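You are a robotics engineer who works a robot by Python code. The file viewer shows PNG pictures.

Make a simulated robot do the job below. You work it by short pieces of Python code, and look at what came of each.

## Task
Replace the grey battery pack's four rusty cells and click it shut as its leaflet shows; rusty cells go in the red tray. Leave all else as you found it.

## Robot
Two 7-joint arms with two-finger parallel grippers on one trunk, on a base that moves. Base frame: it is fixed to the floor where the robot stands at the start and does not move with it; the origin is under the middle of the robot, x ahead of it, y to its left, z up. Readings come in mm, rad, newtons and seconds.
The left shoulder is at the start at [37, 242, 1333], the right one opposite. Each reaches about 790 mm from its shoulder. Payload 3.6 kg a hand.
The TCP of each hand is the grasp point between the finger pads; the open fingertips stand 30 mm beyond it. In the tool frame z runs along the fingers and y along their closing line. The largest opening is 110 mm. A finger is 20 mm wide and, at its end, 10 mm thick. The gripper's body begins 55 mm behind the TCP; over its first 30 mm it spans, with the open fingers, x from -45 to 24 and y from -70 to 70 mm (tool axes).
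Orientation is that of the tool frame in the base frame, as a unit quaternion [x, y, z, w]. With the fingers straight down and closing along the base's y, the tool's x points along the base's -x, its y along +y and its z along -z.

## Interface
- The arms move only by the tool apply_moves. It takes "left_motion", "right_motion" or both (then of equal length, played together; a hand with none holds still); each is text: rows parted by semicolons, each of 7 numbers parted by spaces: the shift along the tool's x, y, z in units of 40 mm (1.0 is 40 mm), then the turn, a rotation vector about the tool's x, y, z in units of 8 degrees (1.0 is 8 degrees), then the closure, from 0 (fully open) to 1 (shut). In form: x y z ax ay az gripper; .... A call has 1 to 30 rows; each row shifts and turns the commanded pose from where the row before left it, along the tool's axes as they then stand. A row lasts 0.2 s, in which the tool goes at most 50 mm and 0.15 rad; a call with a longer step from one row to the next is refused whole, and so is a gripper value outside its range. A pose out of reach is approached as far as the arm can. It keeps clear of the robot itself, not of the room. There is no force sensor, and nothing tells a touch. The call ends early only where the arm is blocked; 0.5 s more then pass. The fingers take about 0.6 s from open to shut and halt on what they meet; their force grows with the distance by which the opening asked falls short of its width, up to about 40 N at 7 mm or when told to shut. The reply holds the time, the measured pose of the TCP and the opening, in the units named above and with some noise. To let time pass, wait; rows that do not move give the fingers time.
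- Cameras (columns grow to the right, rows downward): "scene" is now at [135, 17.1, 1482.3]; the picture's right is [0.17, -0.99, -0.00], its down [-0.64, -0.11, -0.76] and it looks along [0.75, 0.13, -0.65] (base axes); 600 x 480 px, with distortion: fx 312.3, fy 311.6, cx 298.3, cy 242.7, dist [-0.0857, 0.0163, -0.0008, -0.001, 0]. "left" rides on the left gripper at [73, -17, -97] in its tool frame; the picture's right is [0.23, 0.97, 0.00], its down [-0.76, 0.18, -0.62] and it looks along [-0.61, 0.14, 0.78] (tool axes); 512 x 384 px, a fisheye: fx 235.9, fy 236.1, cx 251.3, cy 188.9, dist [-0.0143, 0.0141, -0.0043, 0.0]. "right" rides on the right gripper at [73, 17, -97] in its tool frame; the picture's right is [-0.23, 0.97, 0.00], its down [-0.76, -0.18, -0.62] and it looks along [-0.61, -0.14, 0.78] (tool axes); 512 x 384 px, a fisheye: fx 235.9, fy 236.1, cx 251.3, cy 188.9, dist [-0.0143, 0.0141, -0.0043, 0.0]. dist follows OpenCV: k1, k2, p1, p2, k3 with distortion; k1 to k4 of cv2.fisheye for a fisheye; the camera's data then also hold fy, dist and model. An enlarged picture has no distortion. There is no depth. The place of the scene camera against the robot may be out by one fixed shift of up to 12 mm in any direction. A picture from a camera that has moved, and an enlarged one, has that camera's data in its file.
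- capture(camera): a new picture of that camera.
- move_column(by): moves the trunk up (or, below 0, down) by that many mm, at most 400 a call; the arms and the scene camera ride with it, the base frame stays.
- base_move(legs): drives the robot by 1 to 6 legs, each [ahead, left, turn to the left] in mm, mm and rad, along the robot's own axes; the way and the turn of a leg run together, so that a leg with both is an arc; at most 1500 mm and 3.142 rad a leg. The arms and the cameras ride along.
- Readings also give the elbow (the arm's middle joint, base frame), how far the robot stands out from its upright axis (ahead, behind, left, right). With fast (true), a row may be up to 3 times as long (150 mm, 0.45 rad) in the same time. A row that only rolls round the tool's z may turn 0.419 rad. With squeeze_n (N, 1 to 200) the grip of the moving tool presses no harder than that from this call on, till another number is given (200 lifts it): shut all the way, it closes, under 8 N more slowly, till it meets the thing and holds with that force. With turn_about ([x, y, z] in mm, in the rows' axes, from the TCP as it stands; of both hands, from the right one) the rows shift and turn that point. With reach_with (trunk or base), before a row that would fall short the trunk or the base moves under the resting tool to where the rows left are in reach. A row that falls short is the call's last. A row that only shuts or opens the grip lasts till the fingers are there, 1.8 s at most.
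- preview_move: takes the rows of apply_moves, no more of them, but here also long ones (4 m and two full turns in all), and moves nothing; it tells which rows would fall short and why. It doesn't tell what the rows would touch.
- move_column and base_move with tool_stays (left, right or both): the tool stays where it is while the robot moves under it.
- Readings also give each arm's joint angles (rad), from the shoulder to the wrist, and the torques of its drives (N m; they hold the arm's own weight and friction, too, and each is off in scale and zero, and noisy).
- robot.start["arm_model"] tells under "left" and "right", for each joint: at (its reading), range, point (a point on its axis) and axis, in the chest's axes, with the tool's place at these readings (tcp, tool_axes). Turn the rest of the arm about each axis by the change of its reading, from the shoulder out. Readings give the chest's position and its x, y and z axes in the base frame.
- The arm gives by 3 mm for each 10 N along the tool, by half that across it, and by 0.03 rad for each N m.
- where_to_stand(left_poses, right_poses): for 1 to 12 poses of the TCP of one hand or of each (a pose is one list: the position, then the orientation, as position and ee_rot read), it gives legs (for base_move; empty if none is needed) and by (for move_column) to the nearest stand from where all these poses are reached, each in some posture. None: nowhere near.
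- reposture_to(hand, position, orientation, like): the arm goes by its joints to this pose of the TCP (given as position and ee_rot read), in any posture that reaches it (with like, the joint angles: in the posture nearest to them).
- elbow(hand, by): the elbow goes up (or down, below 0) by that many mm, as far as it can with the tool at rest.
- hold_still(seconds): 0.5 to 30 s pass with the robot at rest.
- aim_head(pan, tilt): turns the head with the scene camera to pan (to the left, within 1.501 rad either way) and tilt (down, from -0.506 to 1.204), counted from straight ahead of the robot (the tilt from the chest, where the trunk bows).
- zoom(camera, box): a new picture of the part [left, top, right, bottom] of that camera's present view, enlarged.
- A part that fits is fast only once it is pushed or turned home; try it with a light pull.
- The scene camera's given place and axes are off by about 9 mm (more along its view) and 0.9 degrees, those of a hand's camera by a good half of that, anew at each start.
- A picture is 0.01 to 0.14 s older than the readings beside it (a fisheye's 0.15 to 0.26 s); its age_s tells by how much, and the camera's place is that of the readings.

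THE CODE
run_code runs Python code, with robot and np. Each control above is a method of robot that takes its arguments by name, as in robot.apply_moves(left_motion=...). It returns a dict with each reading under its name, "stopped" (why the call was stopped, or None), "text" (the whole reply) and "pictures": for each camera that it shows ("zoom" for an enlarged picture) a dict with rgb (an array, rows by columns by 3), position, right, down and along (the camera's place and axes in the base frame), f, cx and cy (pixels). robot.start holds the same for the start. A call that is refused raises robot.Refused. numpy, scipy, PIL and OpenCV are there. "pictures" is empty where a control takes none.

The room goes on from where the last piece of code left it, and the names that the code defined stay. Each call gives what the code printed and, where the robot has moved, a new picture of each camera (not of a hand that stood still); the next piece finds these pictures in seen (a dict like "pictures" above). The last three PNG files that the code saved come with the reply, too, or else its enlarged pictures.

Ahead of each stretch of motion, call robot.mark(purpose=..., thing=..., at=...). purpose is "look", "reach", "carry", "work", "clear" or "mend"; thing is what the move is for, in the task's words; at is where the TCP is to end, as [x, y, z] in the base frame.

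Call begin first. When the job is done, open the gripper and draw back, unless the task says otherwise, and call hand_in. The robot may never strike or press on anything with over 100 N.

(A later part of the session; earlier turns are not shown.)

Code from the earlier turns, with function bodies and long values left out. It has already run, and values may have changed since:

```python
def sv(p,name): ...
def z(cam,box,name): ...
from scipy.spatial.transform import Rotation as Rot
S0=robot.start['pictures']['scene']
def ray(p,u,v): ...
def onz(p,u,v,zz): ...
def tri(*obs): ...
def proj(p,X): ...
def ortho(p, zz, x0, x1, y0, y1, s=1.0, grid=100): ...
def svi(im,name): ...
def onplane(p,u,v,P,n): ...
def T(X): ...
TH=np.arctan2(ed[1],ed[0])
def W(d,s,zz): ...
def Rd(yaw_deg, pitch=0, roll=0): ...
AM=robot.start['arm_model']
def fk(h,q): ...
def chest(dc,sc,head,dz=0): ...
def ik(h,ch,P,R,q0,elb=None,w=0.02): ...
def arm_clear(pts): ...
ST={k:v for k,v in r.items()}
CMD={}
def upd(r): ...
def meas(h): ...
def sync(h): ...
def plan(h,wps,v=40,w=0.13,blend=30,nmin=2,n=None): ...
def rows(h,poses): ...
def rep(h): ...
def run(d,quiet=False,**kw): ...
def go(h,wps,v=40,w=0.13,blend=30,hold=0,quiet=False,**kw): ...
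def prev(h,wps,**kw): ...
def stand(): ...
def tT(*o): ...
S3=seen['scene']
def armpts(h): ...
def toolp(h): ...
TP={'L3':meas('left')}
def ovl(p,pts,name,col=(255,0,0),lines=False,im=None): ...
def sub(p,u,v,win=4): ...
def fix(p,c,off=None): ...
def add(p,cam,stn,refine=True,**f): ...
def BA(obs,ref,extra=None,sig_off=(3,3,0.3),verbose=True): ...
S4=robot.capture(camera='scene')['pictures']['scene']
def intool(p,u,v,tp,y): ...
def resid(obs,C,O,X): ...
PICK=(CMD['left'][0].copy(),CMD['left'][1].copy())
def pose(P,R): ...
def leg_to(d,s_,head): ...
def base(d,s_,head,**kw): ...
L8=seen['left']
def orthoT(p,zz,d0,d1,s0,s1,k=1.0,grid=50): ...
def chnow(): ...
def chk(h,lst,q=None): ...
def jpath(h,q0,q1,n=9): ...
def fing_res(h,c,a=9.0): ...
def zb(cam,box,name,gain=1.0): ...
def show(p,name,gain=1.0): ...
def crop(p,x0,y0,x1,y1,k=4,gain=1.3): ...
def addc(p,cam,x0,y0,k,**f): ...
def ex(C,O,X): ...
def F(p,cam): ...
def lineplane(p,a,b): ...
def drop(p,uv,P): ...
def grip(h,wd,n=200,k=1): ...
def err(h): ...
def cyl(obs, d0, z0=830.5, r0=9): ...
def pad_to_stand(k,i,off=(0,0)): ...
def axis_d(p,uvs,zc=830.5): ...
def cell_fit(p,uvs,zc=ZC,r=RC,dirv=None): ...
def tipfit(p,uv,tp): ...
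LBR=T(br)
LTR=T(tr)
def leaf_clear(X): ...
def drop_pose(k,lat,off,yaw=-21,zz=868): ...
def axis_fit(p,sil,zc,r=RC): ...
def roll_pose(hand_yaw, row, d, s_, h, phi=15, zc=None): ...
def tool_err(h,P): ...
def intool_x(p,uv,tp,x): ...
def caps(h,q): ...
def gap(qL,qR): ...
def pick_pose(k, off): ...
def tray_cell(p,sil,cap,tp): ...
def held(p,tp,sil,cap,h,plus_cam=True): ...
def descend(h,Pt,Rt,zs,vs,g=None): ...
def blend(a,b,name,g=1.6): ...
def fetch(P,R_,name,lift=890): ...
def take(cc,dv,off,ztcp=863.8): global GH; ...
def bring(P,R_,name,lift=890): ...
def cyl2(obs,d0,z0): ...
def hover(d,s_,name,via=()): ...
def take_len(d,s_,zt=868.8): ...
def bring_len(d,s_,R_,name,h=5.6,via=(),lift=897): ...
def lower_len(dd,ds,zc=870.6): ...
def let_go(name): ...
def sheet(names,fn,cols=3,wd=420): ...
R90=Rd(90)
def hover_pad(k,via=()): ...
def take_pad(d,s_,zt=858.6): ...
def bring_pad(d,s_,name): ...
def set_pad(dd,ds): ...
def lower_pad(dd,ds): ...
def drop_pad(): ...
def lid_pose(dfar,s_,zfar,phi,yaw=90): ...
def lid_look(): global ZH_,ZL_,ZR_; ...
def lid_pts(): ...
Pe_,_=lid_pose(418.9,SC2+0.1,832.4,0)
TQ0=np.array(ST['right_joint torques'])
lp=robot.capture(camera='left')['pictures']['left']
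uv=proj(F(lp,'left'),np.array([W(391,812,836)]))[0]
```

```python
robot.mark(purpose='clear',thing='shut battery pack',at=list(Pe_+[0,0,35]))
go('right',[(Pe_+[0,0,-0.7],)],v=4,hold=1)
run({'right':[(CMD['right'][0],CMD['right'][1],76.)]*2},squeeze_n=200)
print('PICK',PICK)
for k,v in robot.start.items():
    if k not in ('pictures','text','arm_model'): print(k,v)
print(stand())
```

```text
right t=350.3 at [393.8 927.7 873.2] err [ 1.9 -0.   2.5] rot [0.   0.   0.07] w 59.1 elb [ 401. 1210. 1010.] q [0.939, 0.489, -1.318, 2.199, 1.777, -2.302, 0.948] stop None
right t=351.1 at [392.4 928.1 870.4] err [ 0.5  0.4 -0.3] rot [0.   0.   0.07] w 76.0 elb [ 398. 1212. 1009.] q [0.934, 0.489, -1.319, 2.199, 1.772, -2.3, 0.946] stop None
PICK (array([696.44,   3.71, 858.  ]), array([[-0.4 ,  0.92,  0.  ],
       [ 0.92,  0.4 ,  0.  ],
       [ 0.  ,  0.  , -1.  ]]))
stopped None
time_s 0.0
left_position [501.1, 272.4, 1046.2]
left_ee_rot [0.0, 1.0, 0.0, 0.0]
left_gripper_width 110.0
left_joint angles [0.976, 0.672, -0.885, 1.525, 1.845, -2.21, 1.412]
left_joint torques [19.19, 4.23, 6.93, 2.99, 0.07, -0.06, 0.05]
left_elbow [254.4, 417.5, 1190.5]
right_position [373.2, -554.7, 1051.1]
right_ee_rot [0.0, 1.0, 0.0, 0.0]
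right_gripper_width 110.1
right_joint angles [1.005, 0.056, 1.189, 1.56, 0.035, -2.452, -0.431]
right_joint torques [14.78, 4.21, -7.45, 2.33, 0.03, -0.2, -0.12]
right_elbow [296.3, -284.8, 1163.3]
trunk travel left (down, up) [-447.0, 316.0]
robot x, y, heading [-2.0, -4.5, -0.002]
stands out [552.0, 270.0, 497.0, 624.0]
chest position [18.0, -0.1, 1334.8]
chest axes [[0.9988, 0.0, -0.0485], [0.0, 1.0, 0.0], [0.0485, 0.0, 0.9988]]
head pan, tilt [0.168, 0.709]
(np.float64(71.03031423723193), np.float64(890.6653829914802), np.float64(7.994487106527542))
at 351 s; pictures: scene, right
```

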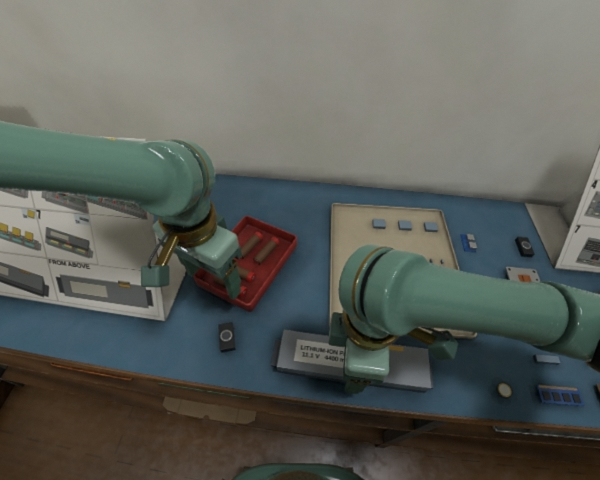

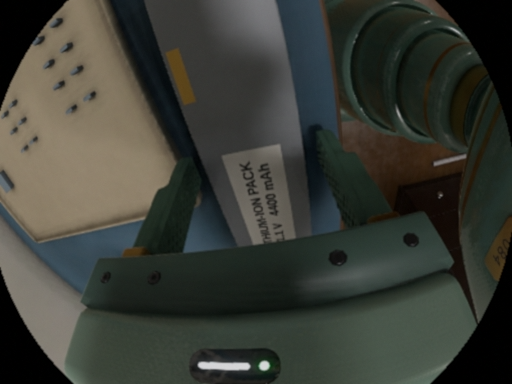

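```python
ch=chnow(); rep('left'); print(ST['trunk travel left (down, up)'], ST['stands out'], ST['chest position'])
RM=Rd(-90)
wl=[(W(470,690,915),Rd(-21)),(W(440,790,920),Rd(-50)),(W(400,900,915),Rd(-85)),(W(392,927,890),RM),(W(392,927,859),RM),(W(405,915,930),RM),(W(425,900,1000),RM)]
wr=[(W(392,928,871),R90),(W(394,990,912),Rd(85)),(W(400,1130,915),Rd(70)),(W(400,1190,915),Rd(60))]
ql=chk('left',wl); qr=chk('right',wr)
print([round(gap(ql[i],qr[min(i,3)])) for i in range(len(ql))])
print(AM['left']['range'])
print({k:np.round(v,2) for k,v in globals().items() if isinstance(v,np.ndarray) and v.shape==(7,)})
print('LTR',LTR,'LBR',LBR)
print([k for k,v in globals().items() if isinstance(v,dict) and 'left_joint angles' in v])
```

```text
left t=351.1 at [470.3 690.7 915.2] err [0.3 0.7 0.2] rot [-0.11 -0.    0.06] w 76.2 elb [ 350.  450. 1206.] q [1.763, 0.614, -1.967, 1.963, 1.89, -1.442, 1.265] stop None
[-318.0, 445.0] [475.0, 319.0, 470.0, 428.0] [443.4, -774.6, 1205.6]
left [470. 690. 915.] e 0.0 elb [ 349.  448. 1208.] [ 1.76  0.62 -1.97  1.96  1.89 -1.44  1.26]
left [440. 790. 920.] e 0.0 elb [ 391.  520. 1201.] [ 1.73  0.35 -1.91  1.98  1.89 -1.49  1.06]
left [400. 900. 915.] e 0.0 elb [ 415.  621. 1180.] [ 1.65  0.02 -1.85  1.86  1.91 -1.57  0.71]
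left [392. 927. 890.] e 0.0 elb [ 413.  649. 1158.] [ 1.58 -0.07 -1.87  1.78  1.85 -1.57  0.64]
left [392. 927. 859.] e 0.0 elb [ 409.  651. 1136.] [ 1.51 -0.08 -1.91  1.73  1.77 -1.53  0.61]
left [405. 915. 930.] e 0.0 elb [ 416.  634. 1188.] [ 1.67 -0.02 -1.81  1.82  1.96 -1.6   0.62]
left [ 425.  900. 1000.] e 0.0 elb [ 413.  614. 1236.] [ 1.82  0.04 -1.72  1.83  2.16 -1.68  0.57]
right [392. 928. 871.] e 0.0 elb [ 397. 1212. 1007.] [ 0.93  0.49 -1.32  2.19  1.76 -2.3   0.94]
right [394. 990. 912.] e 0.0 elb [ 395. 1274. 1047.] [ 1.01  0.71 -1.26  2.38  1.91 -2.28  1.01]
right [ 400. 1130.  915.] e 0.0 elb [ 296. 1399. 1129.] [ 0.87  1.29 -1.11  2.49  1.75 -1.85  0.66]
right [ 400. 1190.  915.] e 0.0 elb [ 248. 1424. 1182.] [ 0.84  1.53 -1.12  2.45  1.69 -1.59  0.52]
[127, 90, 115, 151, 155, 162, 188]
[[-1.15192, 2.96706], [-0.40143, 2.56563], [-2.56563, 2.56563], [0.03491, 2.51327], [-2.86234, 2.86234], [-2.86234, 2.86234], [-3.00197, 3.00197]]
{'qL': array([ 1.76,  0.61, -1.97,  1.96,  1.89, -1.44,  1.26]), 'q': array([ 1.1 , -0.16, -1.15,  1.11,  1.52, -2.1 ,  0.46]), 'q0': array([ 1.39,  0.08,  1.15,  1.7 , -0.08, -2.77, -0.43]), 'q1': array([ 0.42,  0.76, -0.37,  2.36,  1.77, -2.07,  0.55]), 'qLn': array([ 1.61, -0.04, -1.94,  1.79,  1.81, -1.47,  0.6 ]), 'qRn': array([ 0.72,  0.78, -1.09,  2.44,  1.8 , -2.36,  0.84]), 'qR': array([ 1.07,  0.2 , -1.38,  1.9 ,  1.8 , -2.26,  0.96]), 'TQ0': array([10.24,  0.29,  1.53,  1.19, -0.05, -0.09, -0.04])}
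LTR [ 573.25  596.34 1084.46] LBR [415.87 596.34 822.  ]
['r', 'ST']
at 351 s; pictures: none, as the robot has not moved
```

```python
print(ST['chest axes'])
def chest_at(d,s_,hd,dz=0):
    a=TH+np.radians(hd); Rz=Rot.from_euler('z',a).as_matrix()
    return (W(d,s_,0)+Rz@np.array([20,4.4,1334.8+dz]), Rz@np.array(robot.start['chest axes']).T)
ch0=ch
q=ql[-1]
def step(cs,P,R_,q):
    global ch
    ch=cs; q,e,pts=ik('left',cs,P,R_,q)
    cl=min(leaf_clear(c)-r_ for c,r_ in caps('left',q))
    print(T(P).round(),'e %.1f'%e,'elb',T(pts[3]).round(),'wr',T(pts[5]).round(),q,'clear',round(cl)); return q
for st_ in ((71,891,8),(10,830,-12),(-24,750,-31),(-28,670,-50),(-12,585,-70)):
    q=step(chest_at(*st_),W(425,900,1130),RM,q)
for P in ((450,500,1130),(560,400,1185),(662,295,1180),(662,290,1080),(660,285,980),(650,268,895),(646,260,859)):
    q=step(chest_at(13,185,-70),W(*P),Rd(-88.7),q)
ch=ch0
chk('right',[(W(400,990,912),Rd(85)),(W(455,1130,915),Rd(75))])
```

```text
[[0.8562, 0.4995, -0.1318], [-0.5039, 0.8638, 0.0], [0.1139, 0.0664, 0.9913]]
[ 425.  900. 1130.] e 0.0 elb [ 386.  617. 1366.] wr [ 425.  900. 1320.] [ 1.73  0.03 -1.73  1.73  2.17 -1.68  0.48] clear 277
[ 425.  900. 1130.] e 0.0 elb [ 411.  615. 1369.] wr [ 425.  900. 1320.] [ 1.75  0.24 -1.77  1.68  2.18 -1.66  0.55] clear 272
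[ 425.  900. 1130.] e 0.0 elb [ 442.  616. 1372.] wr [ 425.  900. 1320.] [ 1.77  0.45 -1.82  1.67  2.19 -1.65  0.66] clear 262
[ 425.  900. 1130.] e 0.0 elb [ 486.  623. 1376.] wr [ 425.  900. 1320.] [ 1.82  0.69 -1.88  1.74  2.18 -1.63  0.81] clear 251
[ 425.  900. 1130.] e 0.0 elb [ 528.  635. 1373.] wr [ 425.  900. 1320.] [ 1.88  0.98 -1.95  1.84  2.16 -1.64  0.97] clear 240
[ 450.  500. 1130.] e 0.0 elb [ 553.  235. 1374.] wr [ 450.  500. 1320.] [ 1.88  0.98 -1.95  1.84  2.16 -1.64  0.99] clear 104
[ 560.  400. 1185.] e 0.0 elb [ 569.  111. 1359.] wr [ 560.  400. 1375.] [ 2.03  1.39 -1.91  1.88  2.31 -1.98  0.8 ] clear 76
[ 662.  295. 1180.] e 0.0 elb [ 552.   31. 1325.] wr [ 662.  295. 1370.] [ 2.07  1.67 -1.86  1.72  2.3  -2.15  0.48] clear 105
[ 662.  290. 1080.] e 0.0 elb [ 551.   27. 1317.] wr [ 662.  290. 1270.] [ 1.96  1.68 -2.08  1.72  2.02 -1.69  0.24] clear 62
[660. 285. 980.] e 0.0 elb [ 560.   58. 1319.] wr [ 660.  285. 1170.] [ 1.77  1.56 -2.26  1.61  1.88 -1.21  0.06] clear 19
[650. 268. 895.] e 0.0 elb [ 568.  100. 1306.] wr [ 650.  268. 1085.] [ 1.51  1.4  -2.35  1.48  1.86 -0.8  -0.07] clear 29
[646. 260. 859.] e 0.0 elb [ 568.  121. 1290.] wr [ 646.  260. 1049.] [ 1.38  1.32 -2.35  1.4   1.9  -0.65 -0.14] clear 29
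right [400. 990. 912.] e 0.0 elb [ 395. 1274. 1047.] [ 1.01  0.71 -1.25  2.36  1.91 -2.28  0.99]
right [ 455. 1130.  915.] e 0.0 elb [ 315. 1383. 1110.] [ 0.87  1.18 -1.01  2.29  1.84 -1.94  0.48]
at 351 s; pictures: none, as the robot has not moved
```

```python
N=13
xr=plan('right',[(W(392,928,908),None,76),(W(404,1000,915),Rd(85)),(W(455,1130,915),Rd(75))],v=36,blend=14,n=9)
xl=plan('left',[(W(440,790,922),Rd(-55),80),(W(396,912,915),Rd(-88),80),(W(392,927,888),RM,80)],v=36,w=0.13,blend=22,n=N)
xr=xr+[xr[-1]]*(N-len(xr))
qa_=np.array(ST['left_joint angles']); qb_=np.array(ST['right_joint angles']); gs=[]
for a,b in zip(xl,xr):
    qa_,e1,_=ik('left',ch,a[0],a[1],qa_); qb_,e2,_=ik('right',ch,b[0],b[1],qb_); gs.append(round(gap(qa_,qb_)))
print(gs)
if min(gs)>50:
    robot.mark(purpose='reach',thing='shut battery pack',at=list(W(392,927,859)))
    run({'left':xl+[xl[-1]],'right':xr+[xr[-1]]})
    upd(robot.hold_still(seconds=0.5)); rep('left')
    PH=zb('left',[150,10,360,210],'a.png',1.3)
    im=orthoT(F(PH,'left'),851,345,440,840,990,k=6,grid=5); svi(np.clip(im*1.3,0,255).astype('uint8'),'b.png')
    p2=zb('scene',[265,315,445,415],'c.png',1.6)
```

```text
[114, 103, 117, 132, 143, 151, 157, 165, 160, 142, 117, 102, 97]
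left t=354.2 at [392.2 927.9 889.1] err [0.2 0.9 1.1] rot [ 0.    0.   -0.03] w 80.2 elb [ 413.  652. 1160.] q [1.595, -0.077, -1.876, 1.78, 1.855, -1.555, 0.644] stop None
right t=354.2 at [ 457.1 1130.5  916. ] err [2.1 0.5 1. ] rot [-0.1   0.24  0.34] w 76.0 elb [ 313. 1381. 1097.] q [0.791, 1.161, -0.899, 2.293, 1.871, -2.009, 0.496] stop None
left t=354.7 at [392.3 927.7 889.4] err [0.3 0.7 1.4] rot [-0.06 -0.1   0.07] w 80.2 elb [ 416.  648. 1161.] q [1.595, -0.075, -1.874, 1.782, 1.855, -1.555, 0.644] stop None
at 355 s; pictures: scene, right, left, a.png, b.png, c.png
```

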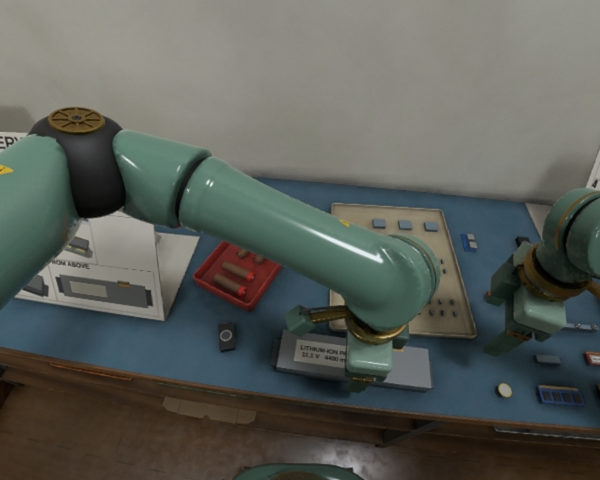

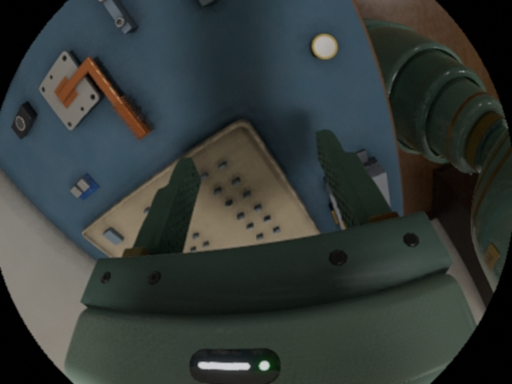

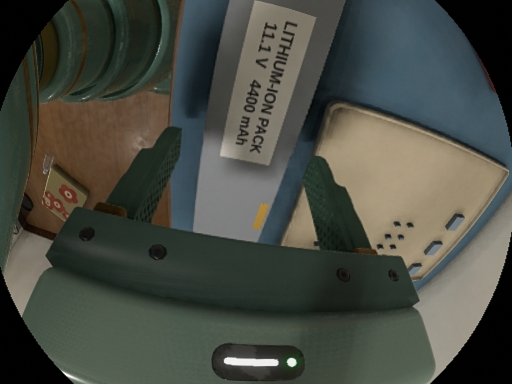

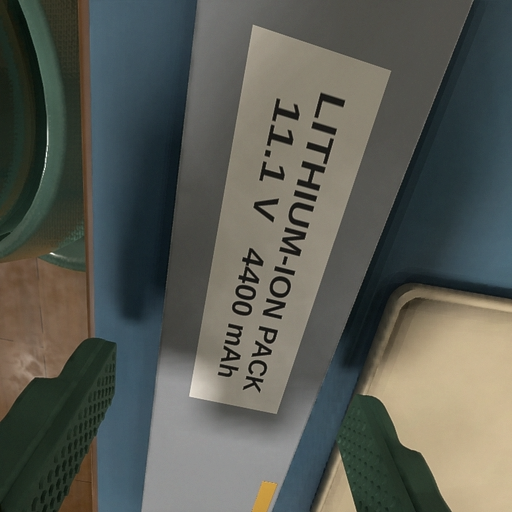

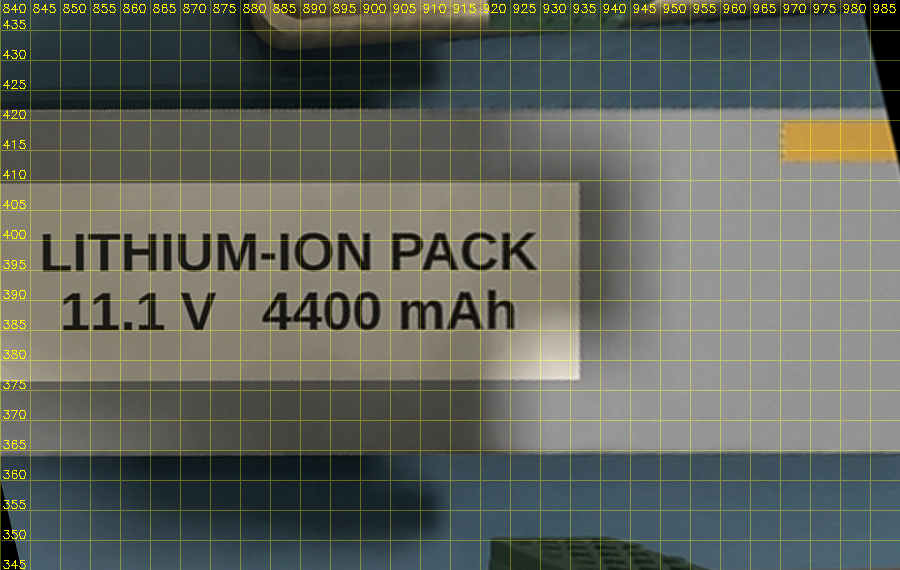

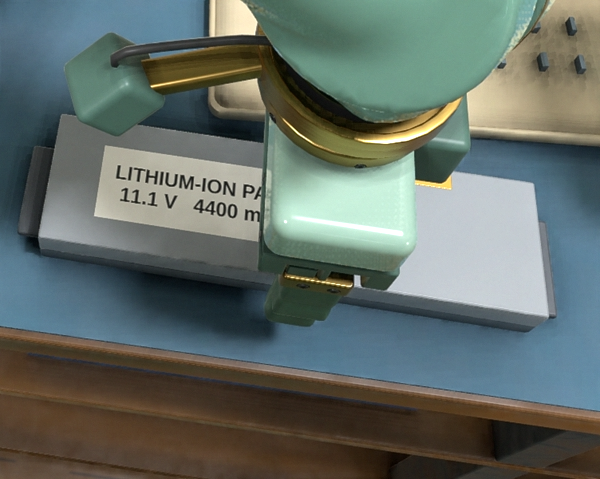

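```python
Pg=W(392.7,926.5,857.0); pl=CMD['left'][0]
run({'left':[(pl+(Pg-pl)*f,RM,70.) for f in (0.12,0.45,0.8,1,1)]},squeeze_n=30)
run({'left':[(Pg,RM,0.)]},squeeze_n=30)
upd(robot.hold_still(seconds=0.5)); rep('left'); TP['P']=meas('left')
PG=zb('left',[150,10,360,210],'a.png',1.3)
p2=zb('scene',[300,335,420,415],'c.png',1.6)
```

```text
left t=355.7 at [391.6 927.1 857. ] err [-1.1  0.6  0. ] rot [0.   0.   0.07] w 70.2 elb [ 412.  657. 1138.] q [1.525, -0.084, -1.915, 1.731, 1.78, -1.522, 0.616] stop None
left t=356.5 at [391.9 927.  856.6] err [-0.8  0.5 -0.4] rot [0.   0.   0.07] w 59.7 elb [ 408.  650. 1139.] q [1.525, -0.082, -1.915, 1.731, 1.778, -1.522, 0.614] stop None
left t=357.0 at [391.7 926.8 856.6] err [-1.   0.3 -0.4] rot [-0.03  0.16  0.07] w 59.7 elb [ 408.  650. 1139.] q [1.525, -0.082, -1.916, 1.731, 1.778, -1.522, 0.614] stop None
at 357 s; pictures: scene, left, a.png, c.png
```

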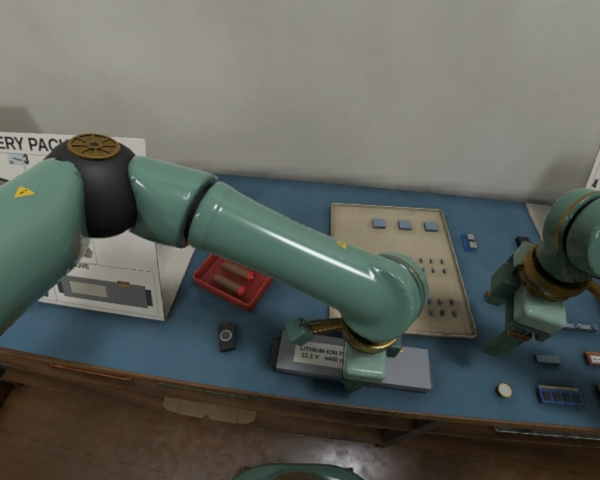

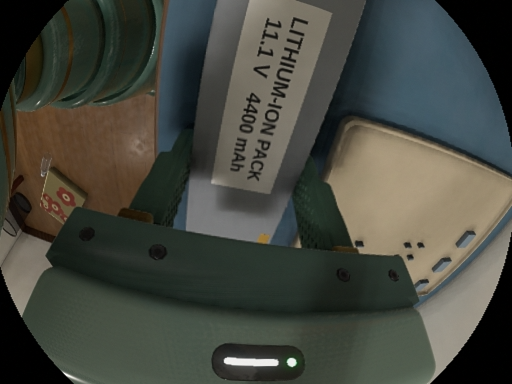

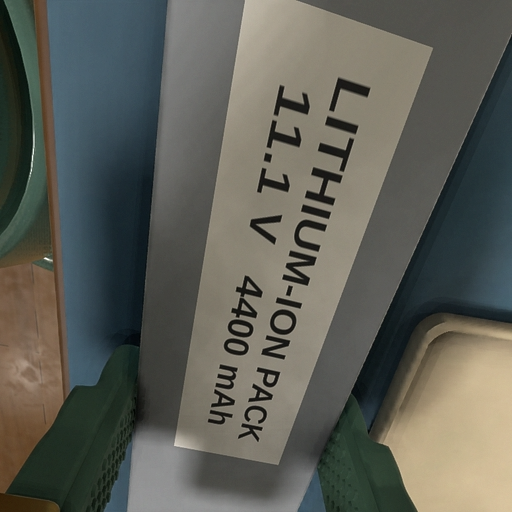

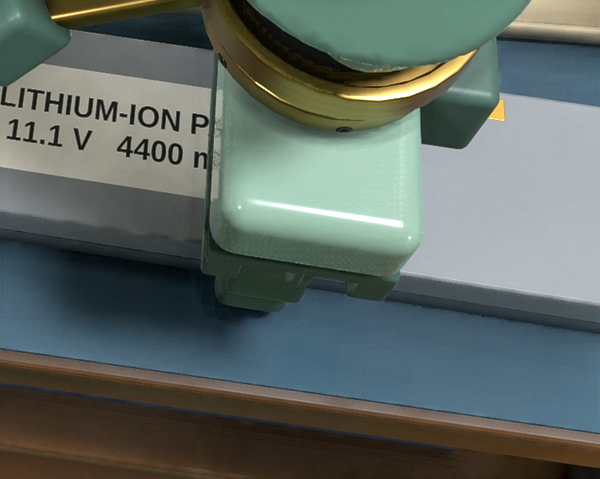

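```python
robot.mark(purpose='carry',thing='battery pack back to its place',at=list(W(646,260,857)))
go('left',[(W(393,926,900),),(W(425,900,1000),)],v=34,blend=25)
r=upd(robot.move_column(by=130)); sync('left'); sync('right'); print(r['stopped']); rep('left'); rep('right'); print(ST['chest position'],ST['stands out'])
ch=chnow()
a=zb('scene',[170,230,330,370],'a.png',1.4)
```

```text
left t=358.6 at [ 425.4  901.3 1000.8] err [0.4 1.3 0.8] rot [-0.13  0.22  0.23] w 59.7 elb [ 412.  617. 1235.] q [1.833, 0.04, -1.714, 1.833, 2.173, -1.684, 0.576] stop None
None
left t=360.8 at [ 425.5  901.8 1129.8] err [0. 0. 0.] rot [0. 0. 0.] w 59.7 elb [ 380.  623. 1392.] q [1.831, 0.024, -1.817, 1.737, 2.197, -1.553, 0.412] stop None
right t=360.8 at [ 456.8 1131.3 1045.1] err [0. 0. 0.] rot [0. 0. 0.] w 76.0 elb [ 305. 1381. 1249.] q [0.949, 1.148, -1.147, 2.187, 1.85, -1.89, 0.415] stop None
[417.4, -789.7, 1333.2] [419.0, 319.0, 301.0, 587.0]
at 361 s; pictures: scene, right, left, a.png
```

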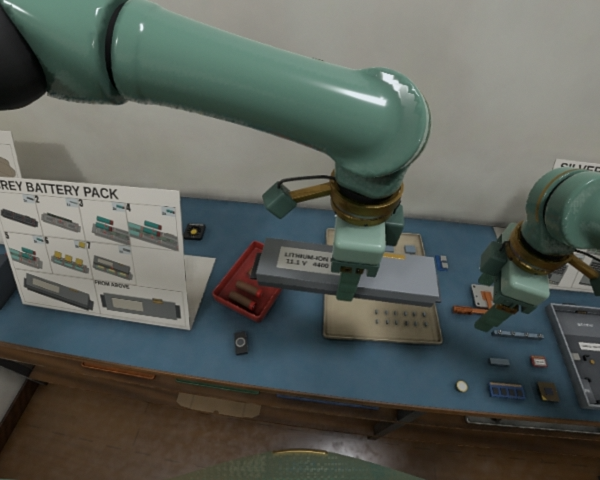

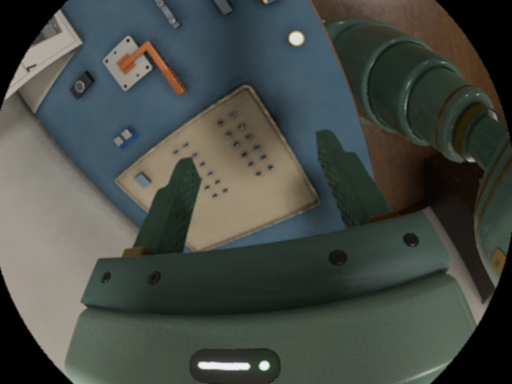

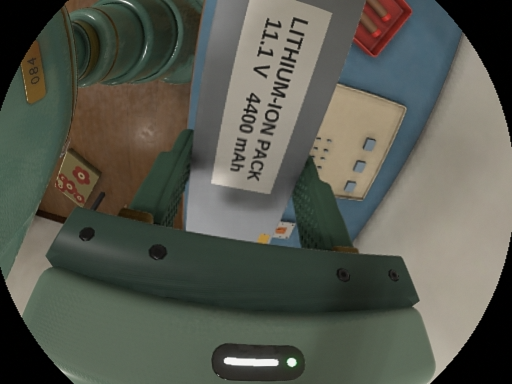

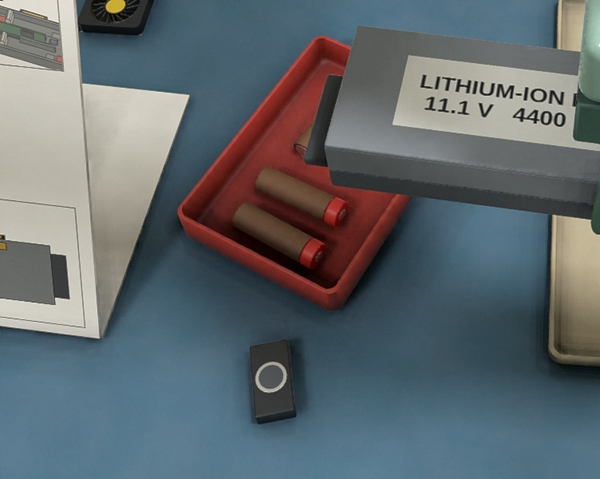

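```python
a=zb('scene',[245,240,325,304],'a.png',1.7); b=zb('scene',[370,250,450,314],'b.png',1.7); ZLF=zb('scene',[0,170,220,346],'c.png',1.2); SLF=seen['scene']
```

```text
at 361 s; pictures: a.png, b.png, c.png
```

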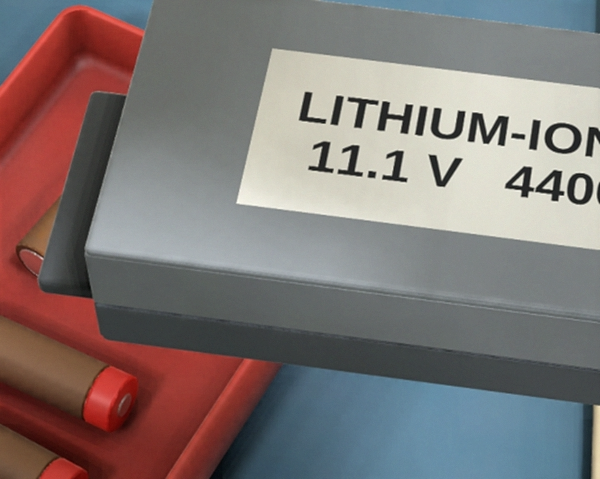

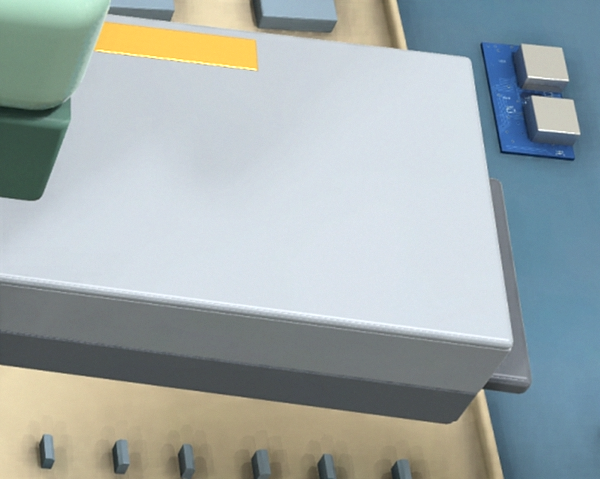

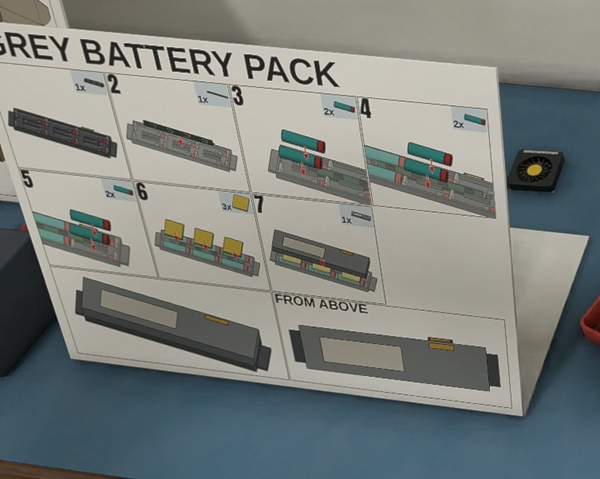

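```python
print(leg_to(-12,585,-70))
r=base(-12,585,-70,tool_stays='left'); rep('right'); print(r['text'][:400])
```

```text
[-247.26456554781132, 237.1201334492035, -1.361260598413171]
stand [-15.9 588.7 -69.5] None
left t=372.3 at [ 422.8  897.6 1129.7] err [0. 0. 0.] rot [0. 0. 0.] w 59.7 elb [ 512.  632. 1399.] q [1.995, 0.946, -2.119, 1.819, 2.187, -1.541, 0.887] stop None
right t=372.3 at [-166.  1014.6 1045.3] err [0. 0. 0.] rot [0. 0. 0.] w 76.0 elb [-441.  923. 1249.] q [0.942, 1.145, -1.148, 2.183, 1.84, -1.885, 0.41] stop None
time_s: 372.3
left_position: [730.6, -671.3, 1129.7]
left_ee_rot: [0.556, 0.831, 0.0, -0.003]
left_gripper_width: 59.7
left_joint angles: [1.995, 0.946, -2.119, 1.819, 2.187, -1.541, 0.887]
left_joint torques: [19.37, -3.71, 9.43, -1.65, 0.13, -0.12, -0.05]
left_elbow: [712.5, -391.3, 1399.3]
right_position: [229.7, -1002.1, 1045.3]
right_ee_rot: [-0.174, 0.985, -0.001, 0.002]
right_gripper_width:
at 372 s; pictures: scene, right, left
```

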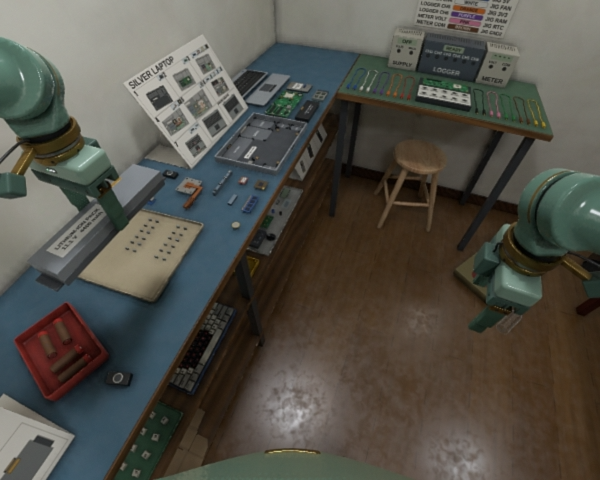

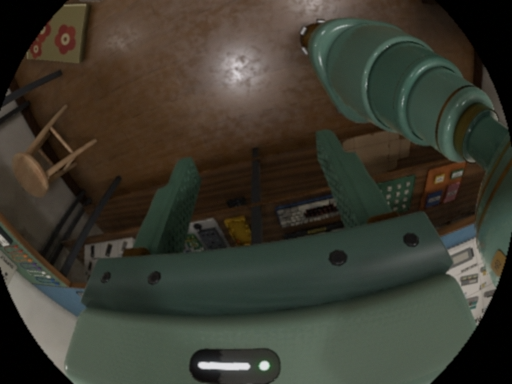

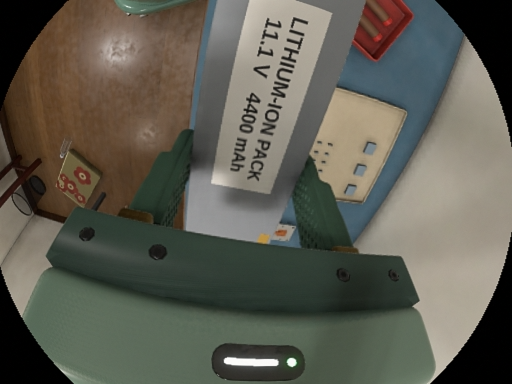

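```python
SN=seen['scene']
ims=[]
for p_ in (S0,S4,SLF,SN):
    try: ims.append(orthoT(F(p_,'scene'),822.5,280,720,450,850,k=1.5,grid=50))
    except Exception as e: print(e)
svi(np.clip(np.vstack([np.hstack(ims[:2]),np.hstack(ims[2:])])*1.4,0,255).astype('uint8'),'a.png')
for n in ('S0','S2','S3','S4','S5','ZH1','ZH2','ZP0','L1','L2','L3','L4'):
    p_=globals()[n]; print(n,T(p_['position']).round(),T(p_['along']).round(2))
sheet(['S3','S4','S5','L1','L2','L3','L4','L8','ZS3'],'b.png',cols=3,wd=420)
```

```text
S0 [ 131.   35. 1482.] [ 0.74  0.17 -0.65]
S2 [  91.   37. 1440.] [ 0.33  0.14 -0.93]
S3 [  46.  279. 1441.] [ 0.12  0.34 -0.93]
S4 [ 125.  241. 1484.] [ 0.75  0.17 -0.64]
S5 [ 132.  902. 1464.] [ 0.62  0.   -0.78]
ZH1 [ 126.  241. 1484.] [ 0.75  0.17 -0.64]
ZH2 [ 126.  241. 1484.] [ 0.75  0.17 -0.64]
ZP0 [  91.   37. 1440.] [ 0.33  0.14 -0.93]
L1 [ 531.   27. 1246.] [ 0.5   0.37 -0.78]
L2 [ 543.  213. 1245.] [ 0.5   0.37 -0.78]
L3 [ 631.  190. 1038.] [ 0.16  0.6  -0.78]
L4 [627. 187. 953.] [ 0.16  0.6  -0.78]
at 372 s; pictures: a.png, b.png
```

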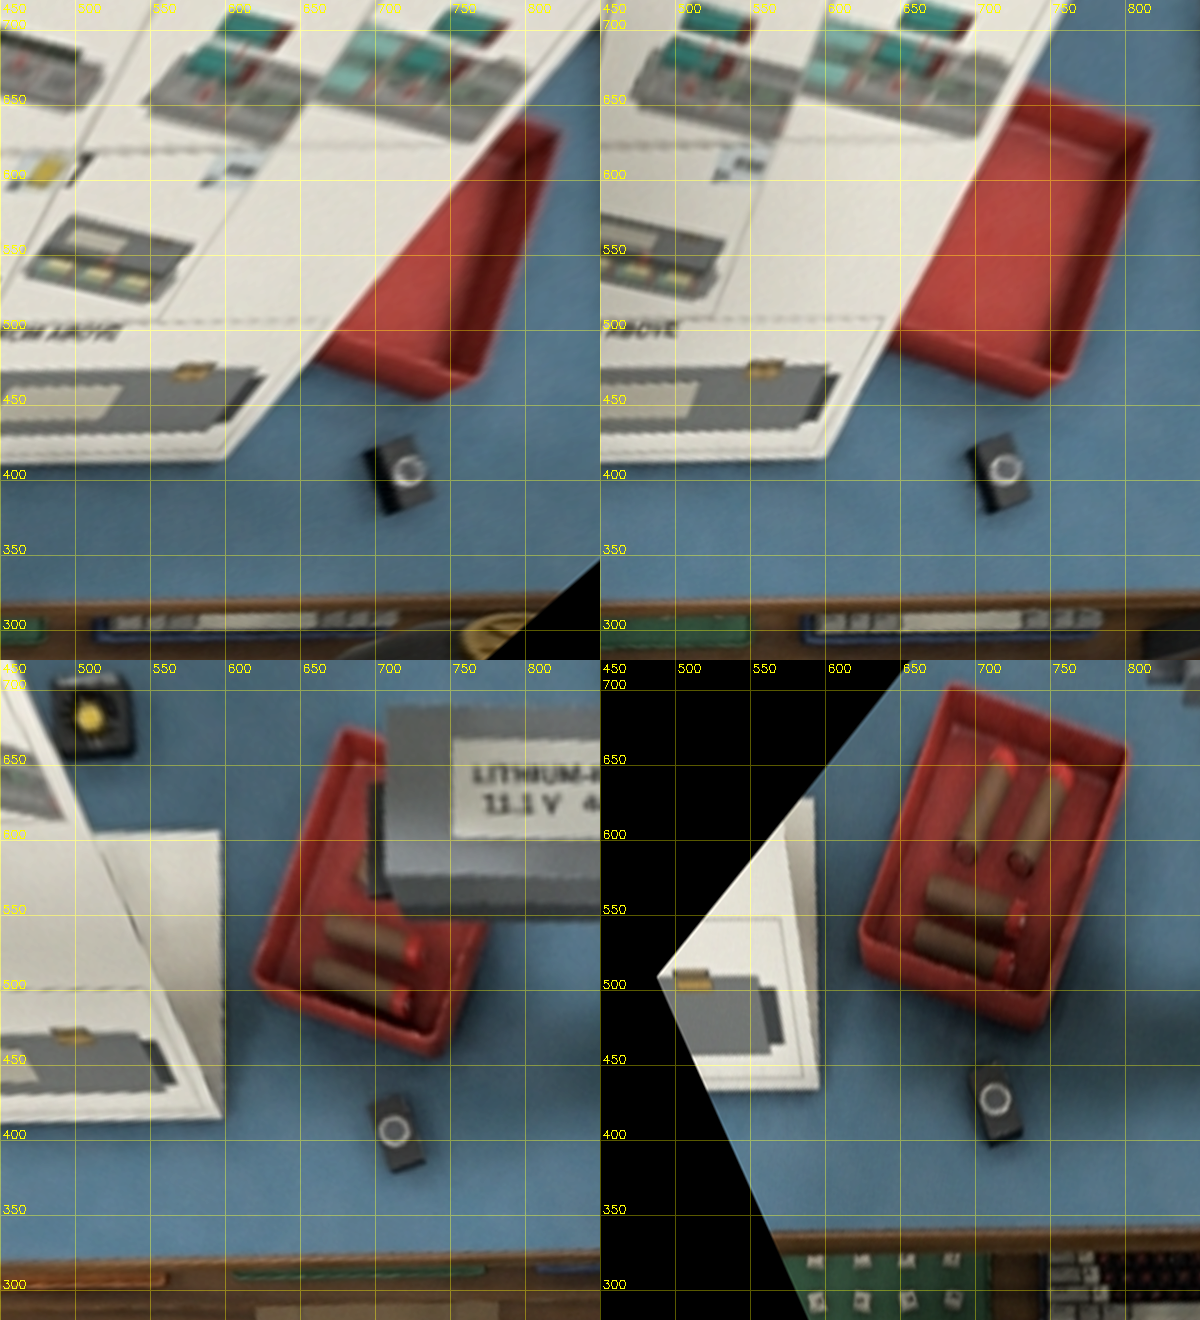

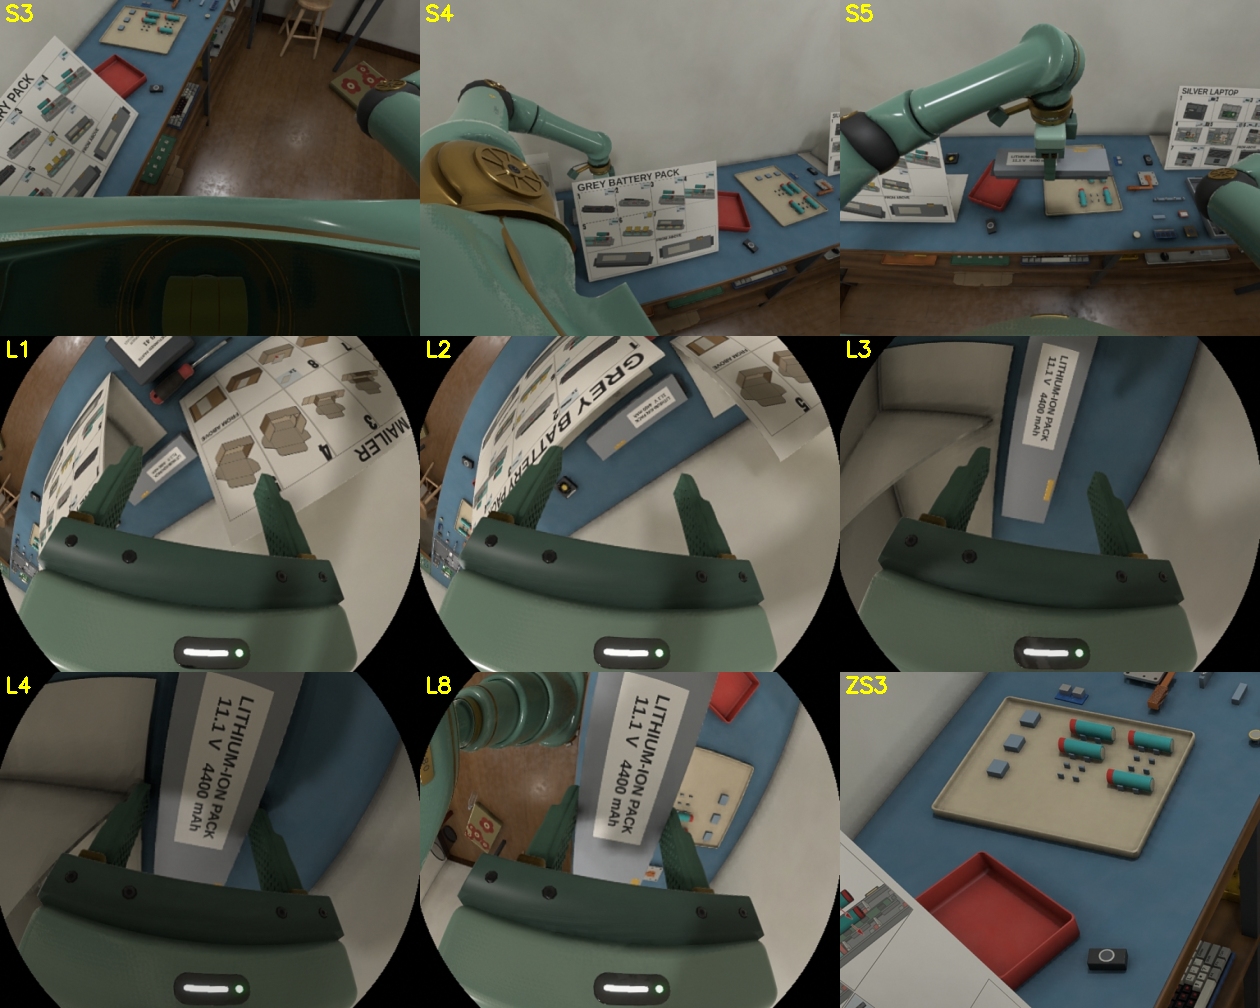

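```python
LN_=robot.capture(camera='left')['pictures']['left']
ims=[orthoT(F(S3,'scene'),822.5,280,760,520,1120,k=1.1,grid=50),orthoT(F(SN,'scene'),822.5,280,760,520,1120,k=1.1,grid=50),orthoT(F(L8,'left'),830,280,760,520,1120,k=1.1,grid=50),orthoT(F(LN_,'left'),830,280,760,520,1120,k=1.1,grid=50)]
svi(np.clip(np.vstack([np.hstack(ims[:2]),np.hstack(ims[2:])])*1.4,0,255).astype('uint8'),'a.png')
print(T(L8['position']),T(LN_['position']))
```

```text
[ 404.4   827.01 1227.9 ] [ 407.68  825.32 1228.  ]
at 372 s; pictures: a.png
```

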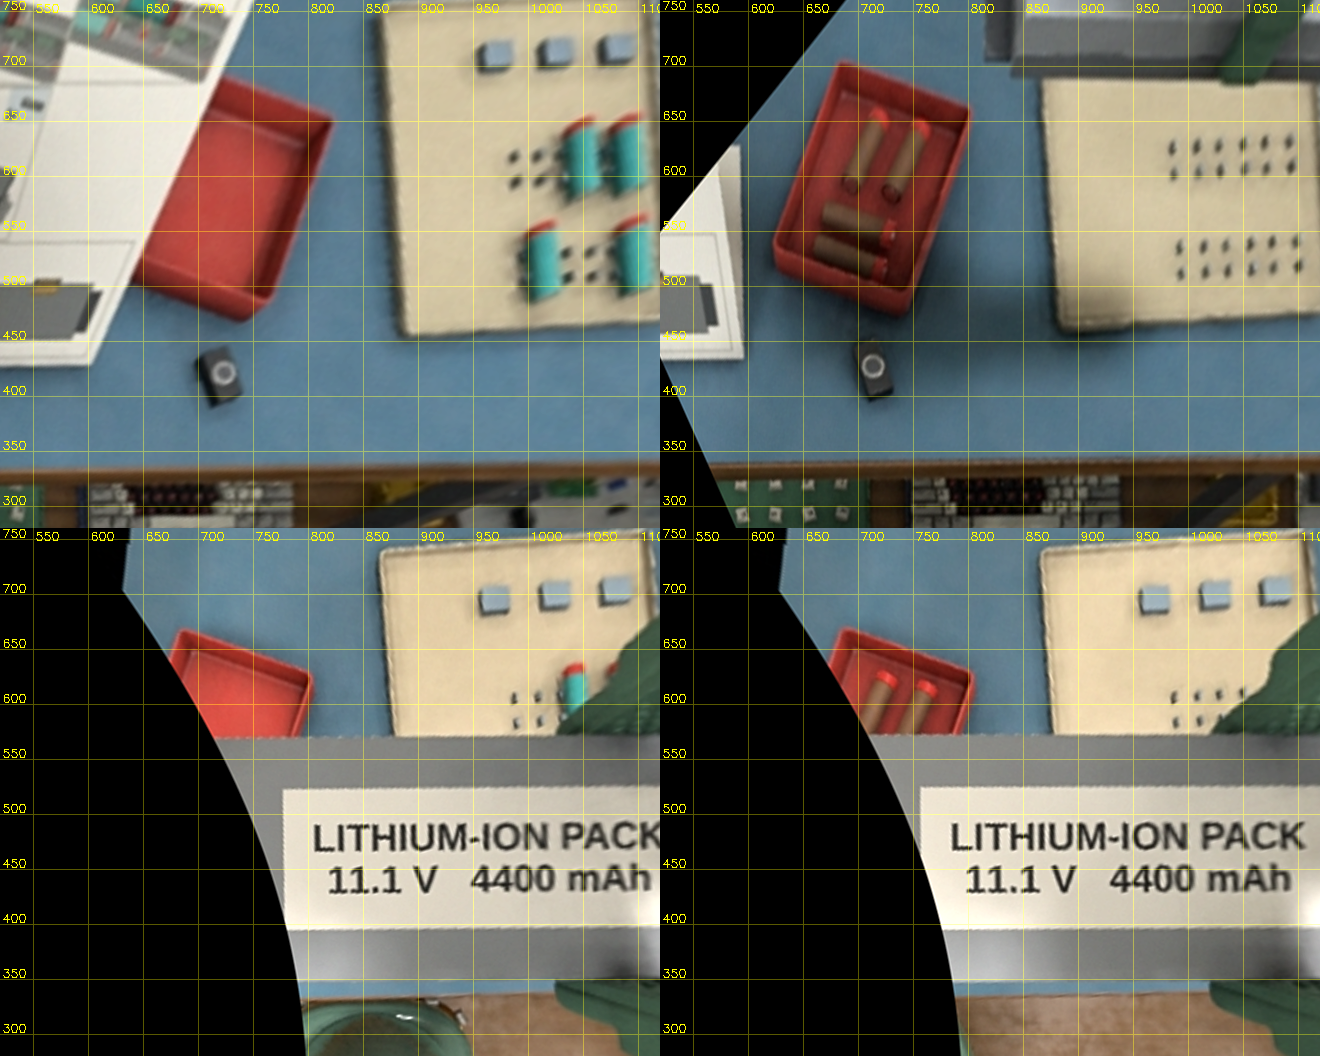

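```python
upd(robot.aim_head(pan=1.0,tilt=0.65))
r=base(13,185,-70); rep('right'); ch=chnow()
P0_=CMD['left'][0]
wp=[(W(500,455,1165),Rd(-88.7)),(W(570,392,1182),),(W(668,298,1180),),(W(670,292,1120),)]
prev('left',wp,v=40,blend=35)
```

```text
stand [ 13.4 180.9 -70.2] None
left t=376.6 at [ 450.1  497.3 1131.4] err [0. 0. 0.] rot [0. 0. 0.] w 59.7 elb [ 545.  233. 1398.] q [1.995, 0.946, -2.119, 1.82, 2.187, -1.539, 0.887] stop None
right t=376.6 at [-140.1  608.2 1047.2] err [0. 0. 0.] rot [0. 0. 0.] w 76.0 elb [-416.  514. 1253.] q [0.942, 1.145, -1.148, 2.183, 1.838, -1.885, 0.412] stop None
11 every row is in reach
at 377 s; pictures: scene, right, left
```

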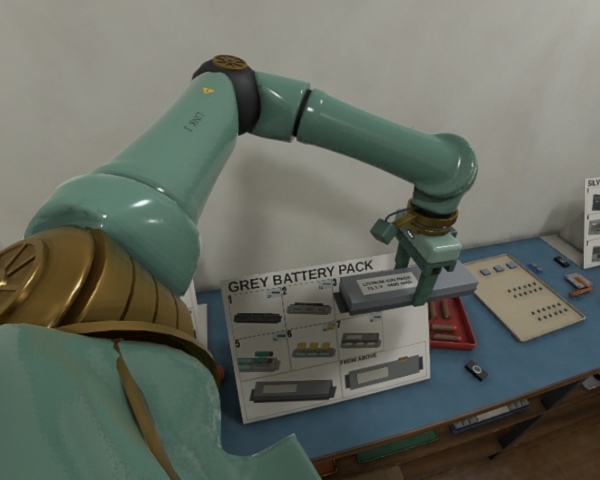

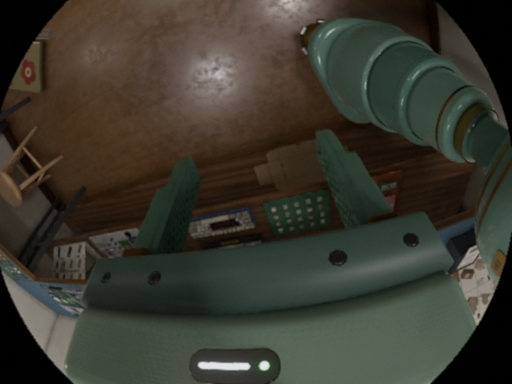

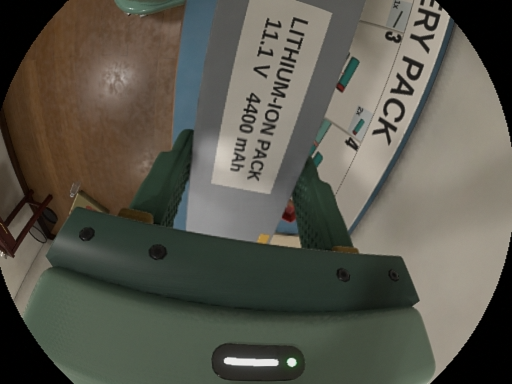

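```python
SN=seen['scene']
ims=[orthoT(F(S4,'scene'),822.5,380,520,140,660,k=2.4,grid=20),orthoT(F(SN,'scene'),822.5,380,520,140,660,k=2.4,grid=20),orthoT(F(S4,'scene'),1090,500,620,140,660,k=2.4,grid=20),orthoT(F(SN,'scene'),1090,500,620,140,660,k=2.4,grid=20)]
svi(np.clip(np.vstack(ims)*1.3,0,255).astype('uint8'),'a.png')
q=np.array(ST['left_joint angles'])
for P in ((500,455,1165),(570,392,1182),(668,298,1180),(670,292,1100),(672,288,1030),(668,285,980),(652,270,895),(646,264,857)):
    q=step(ch,W(*P),Rd(-88.7),q)
```

```text
[ 500.  455. 1165.] e 0.0 elb [ 559.  174. 1395.] wr [ 500.  455. 1355.] [ 2.11  1.13 -2.13  1.86  2.25 -1.7   0.85] clear 84
[ 570.  392. 1182.] e 0.0 elb [ 564.  103. 1368.] wr [ 570.  392. 1372.] [ 2.21  1.38 -2.12  1.84  2.3  -1.91  0.72] clear 73
[ 668.  298. 1180.] e 0.0 elb [ 552.   37. 1326.] wr [ 668.  298. 1370.] [ 2.25  1.64 -2.05  1.67  2.28 -2.14  0.45] clear 110
[ 670.  292. 1100.] e 0.0 elb [ 549.   30. 1317.] wr [ 670.  292. 1290.] [ 2.17  1.66 -2.22  1.66  2.07 -1.79  0.25] clear 73
[ 672.  288. 1030.] e 0.0 elb [ 554.   44. 1321.] wr [ 672.  288. 1220.] [ 2.05  1.6  -2.36  1.6   1.96 -1.44  0.09] clear 34
[668. 285. 980.] e 0.0 elb [ 559.   66. 1324.] wr [ 668.  285. 1170.] [ 1.92  1.51 -2.45  1.54  1.93 -1.17  0.  ] clear 26
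[652. 270. 895.] e 0.0 elb [ 565.  111. 1311.] wr [ 652.  270. 1085.] [ 1.6   1.35 -2.49  1.44  1.93 -0.76 -0.12] clear 31
[646. 264. 857.] e 0.0 elb [ 564.  134. 1292.] wr [ 646.  264. 1047.] [ 1.44  1.26 -2.47  1.36  1.99 -0.61 -0.2 ] clear 29
at 377 s; pictures: a.png
```

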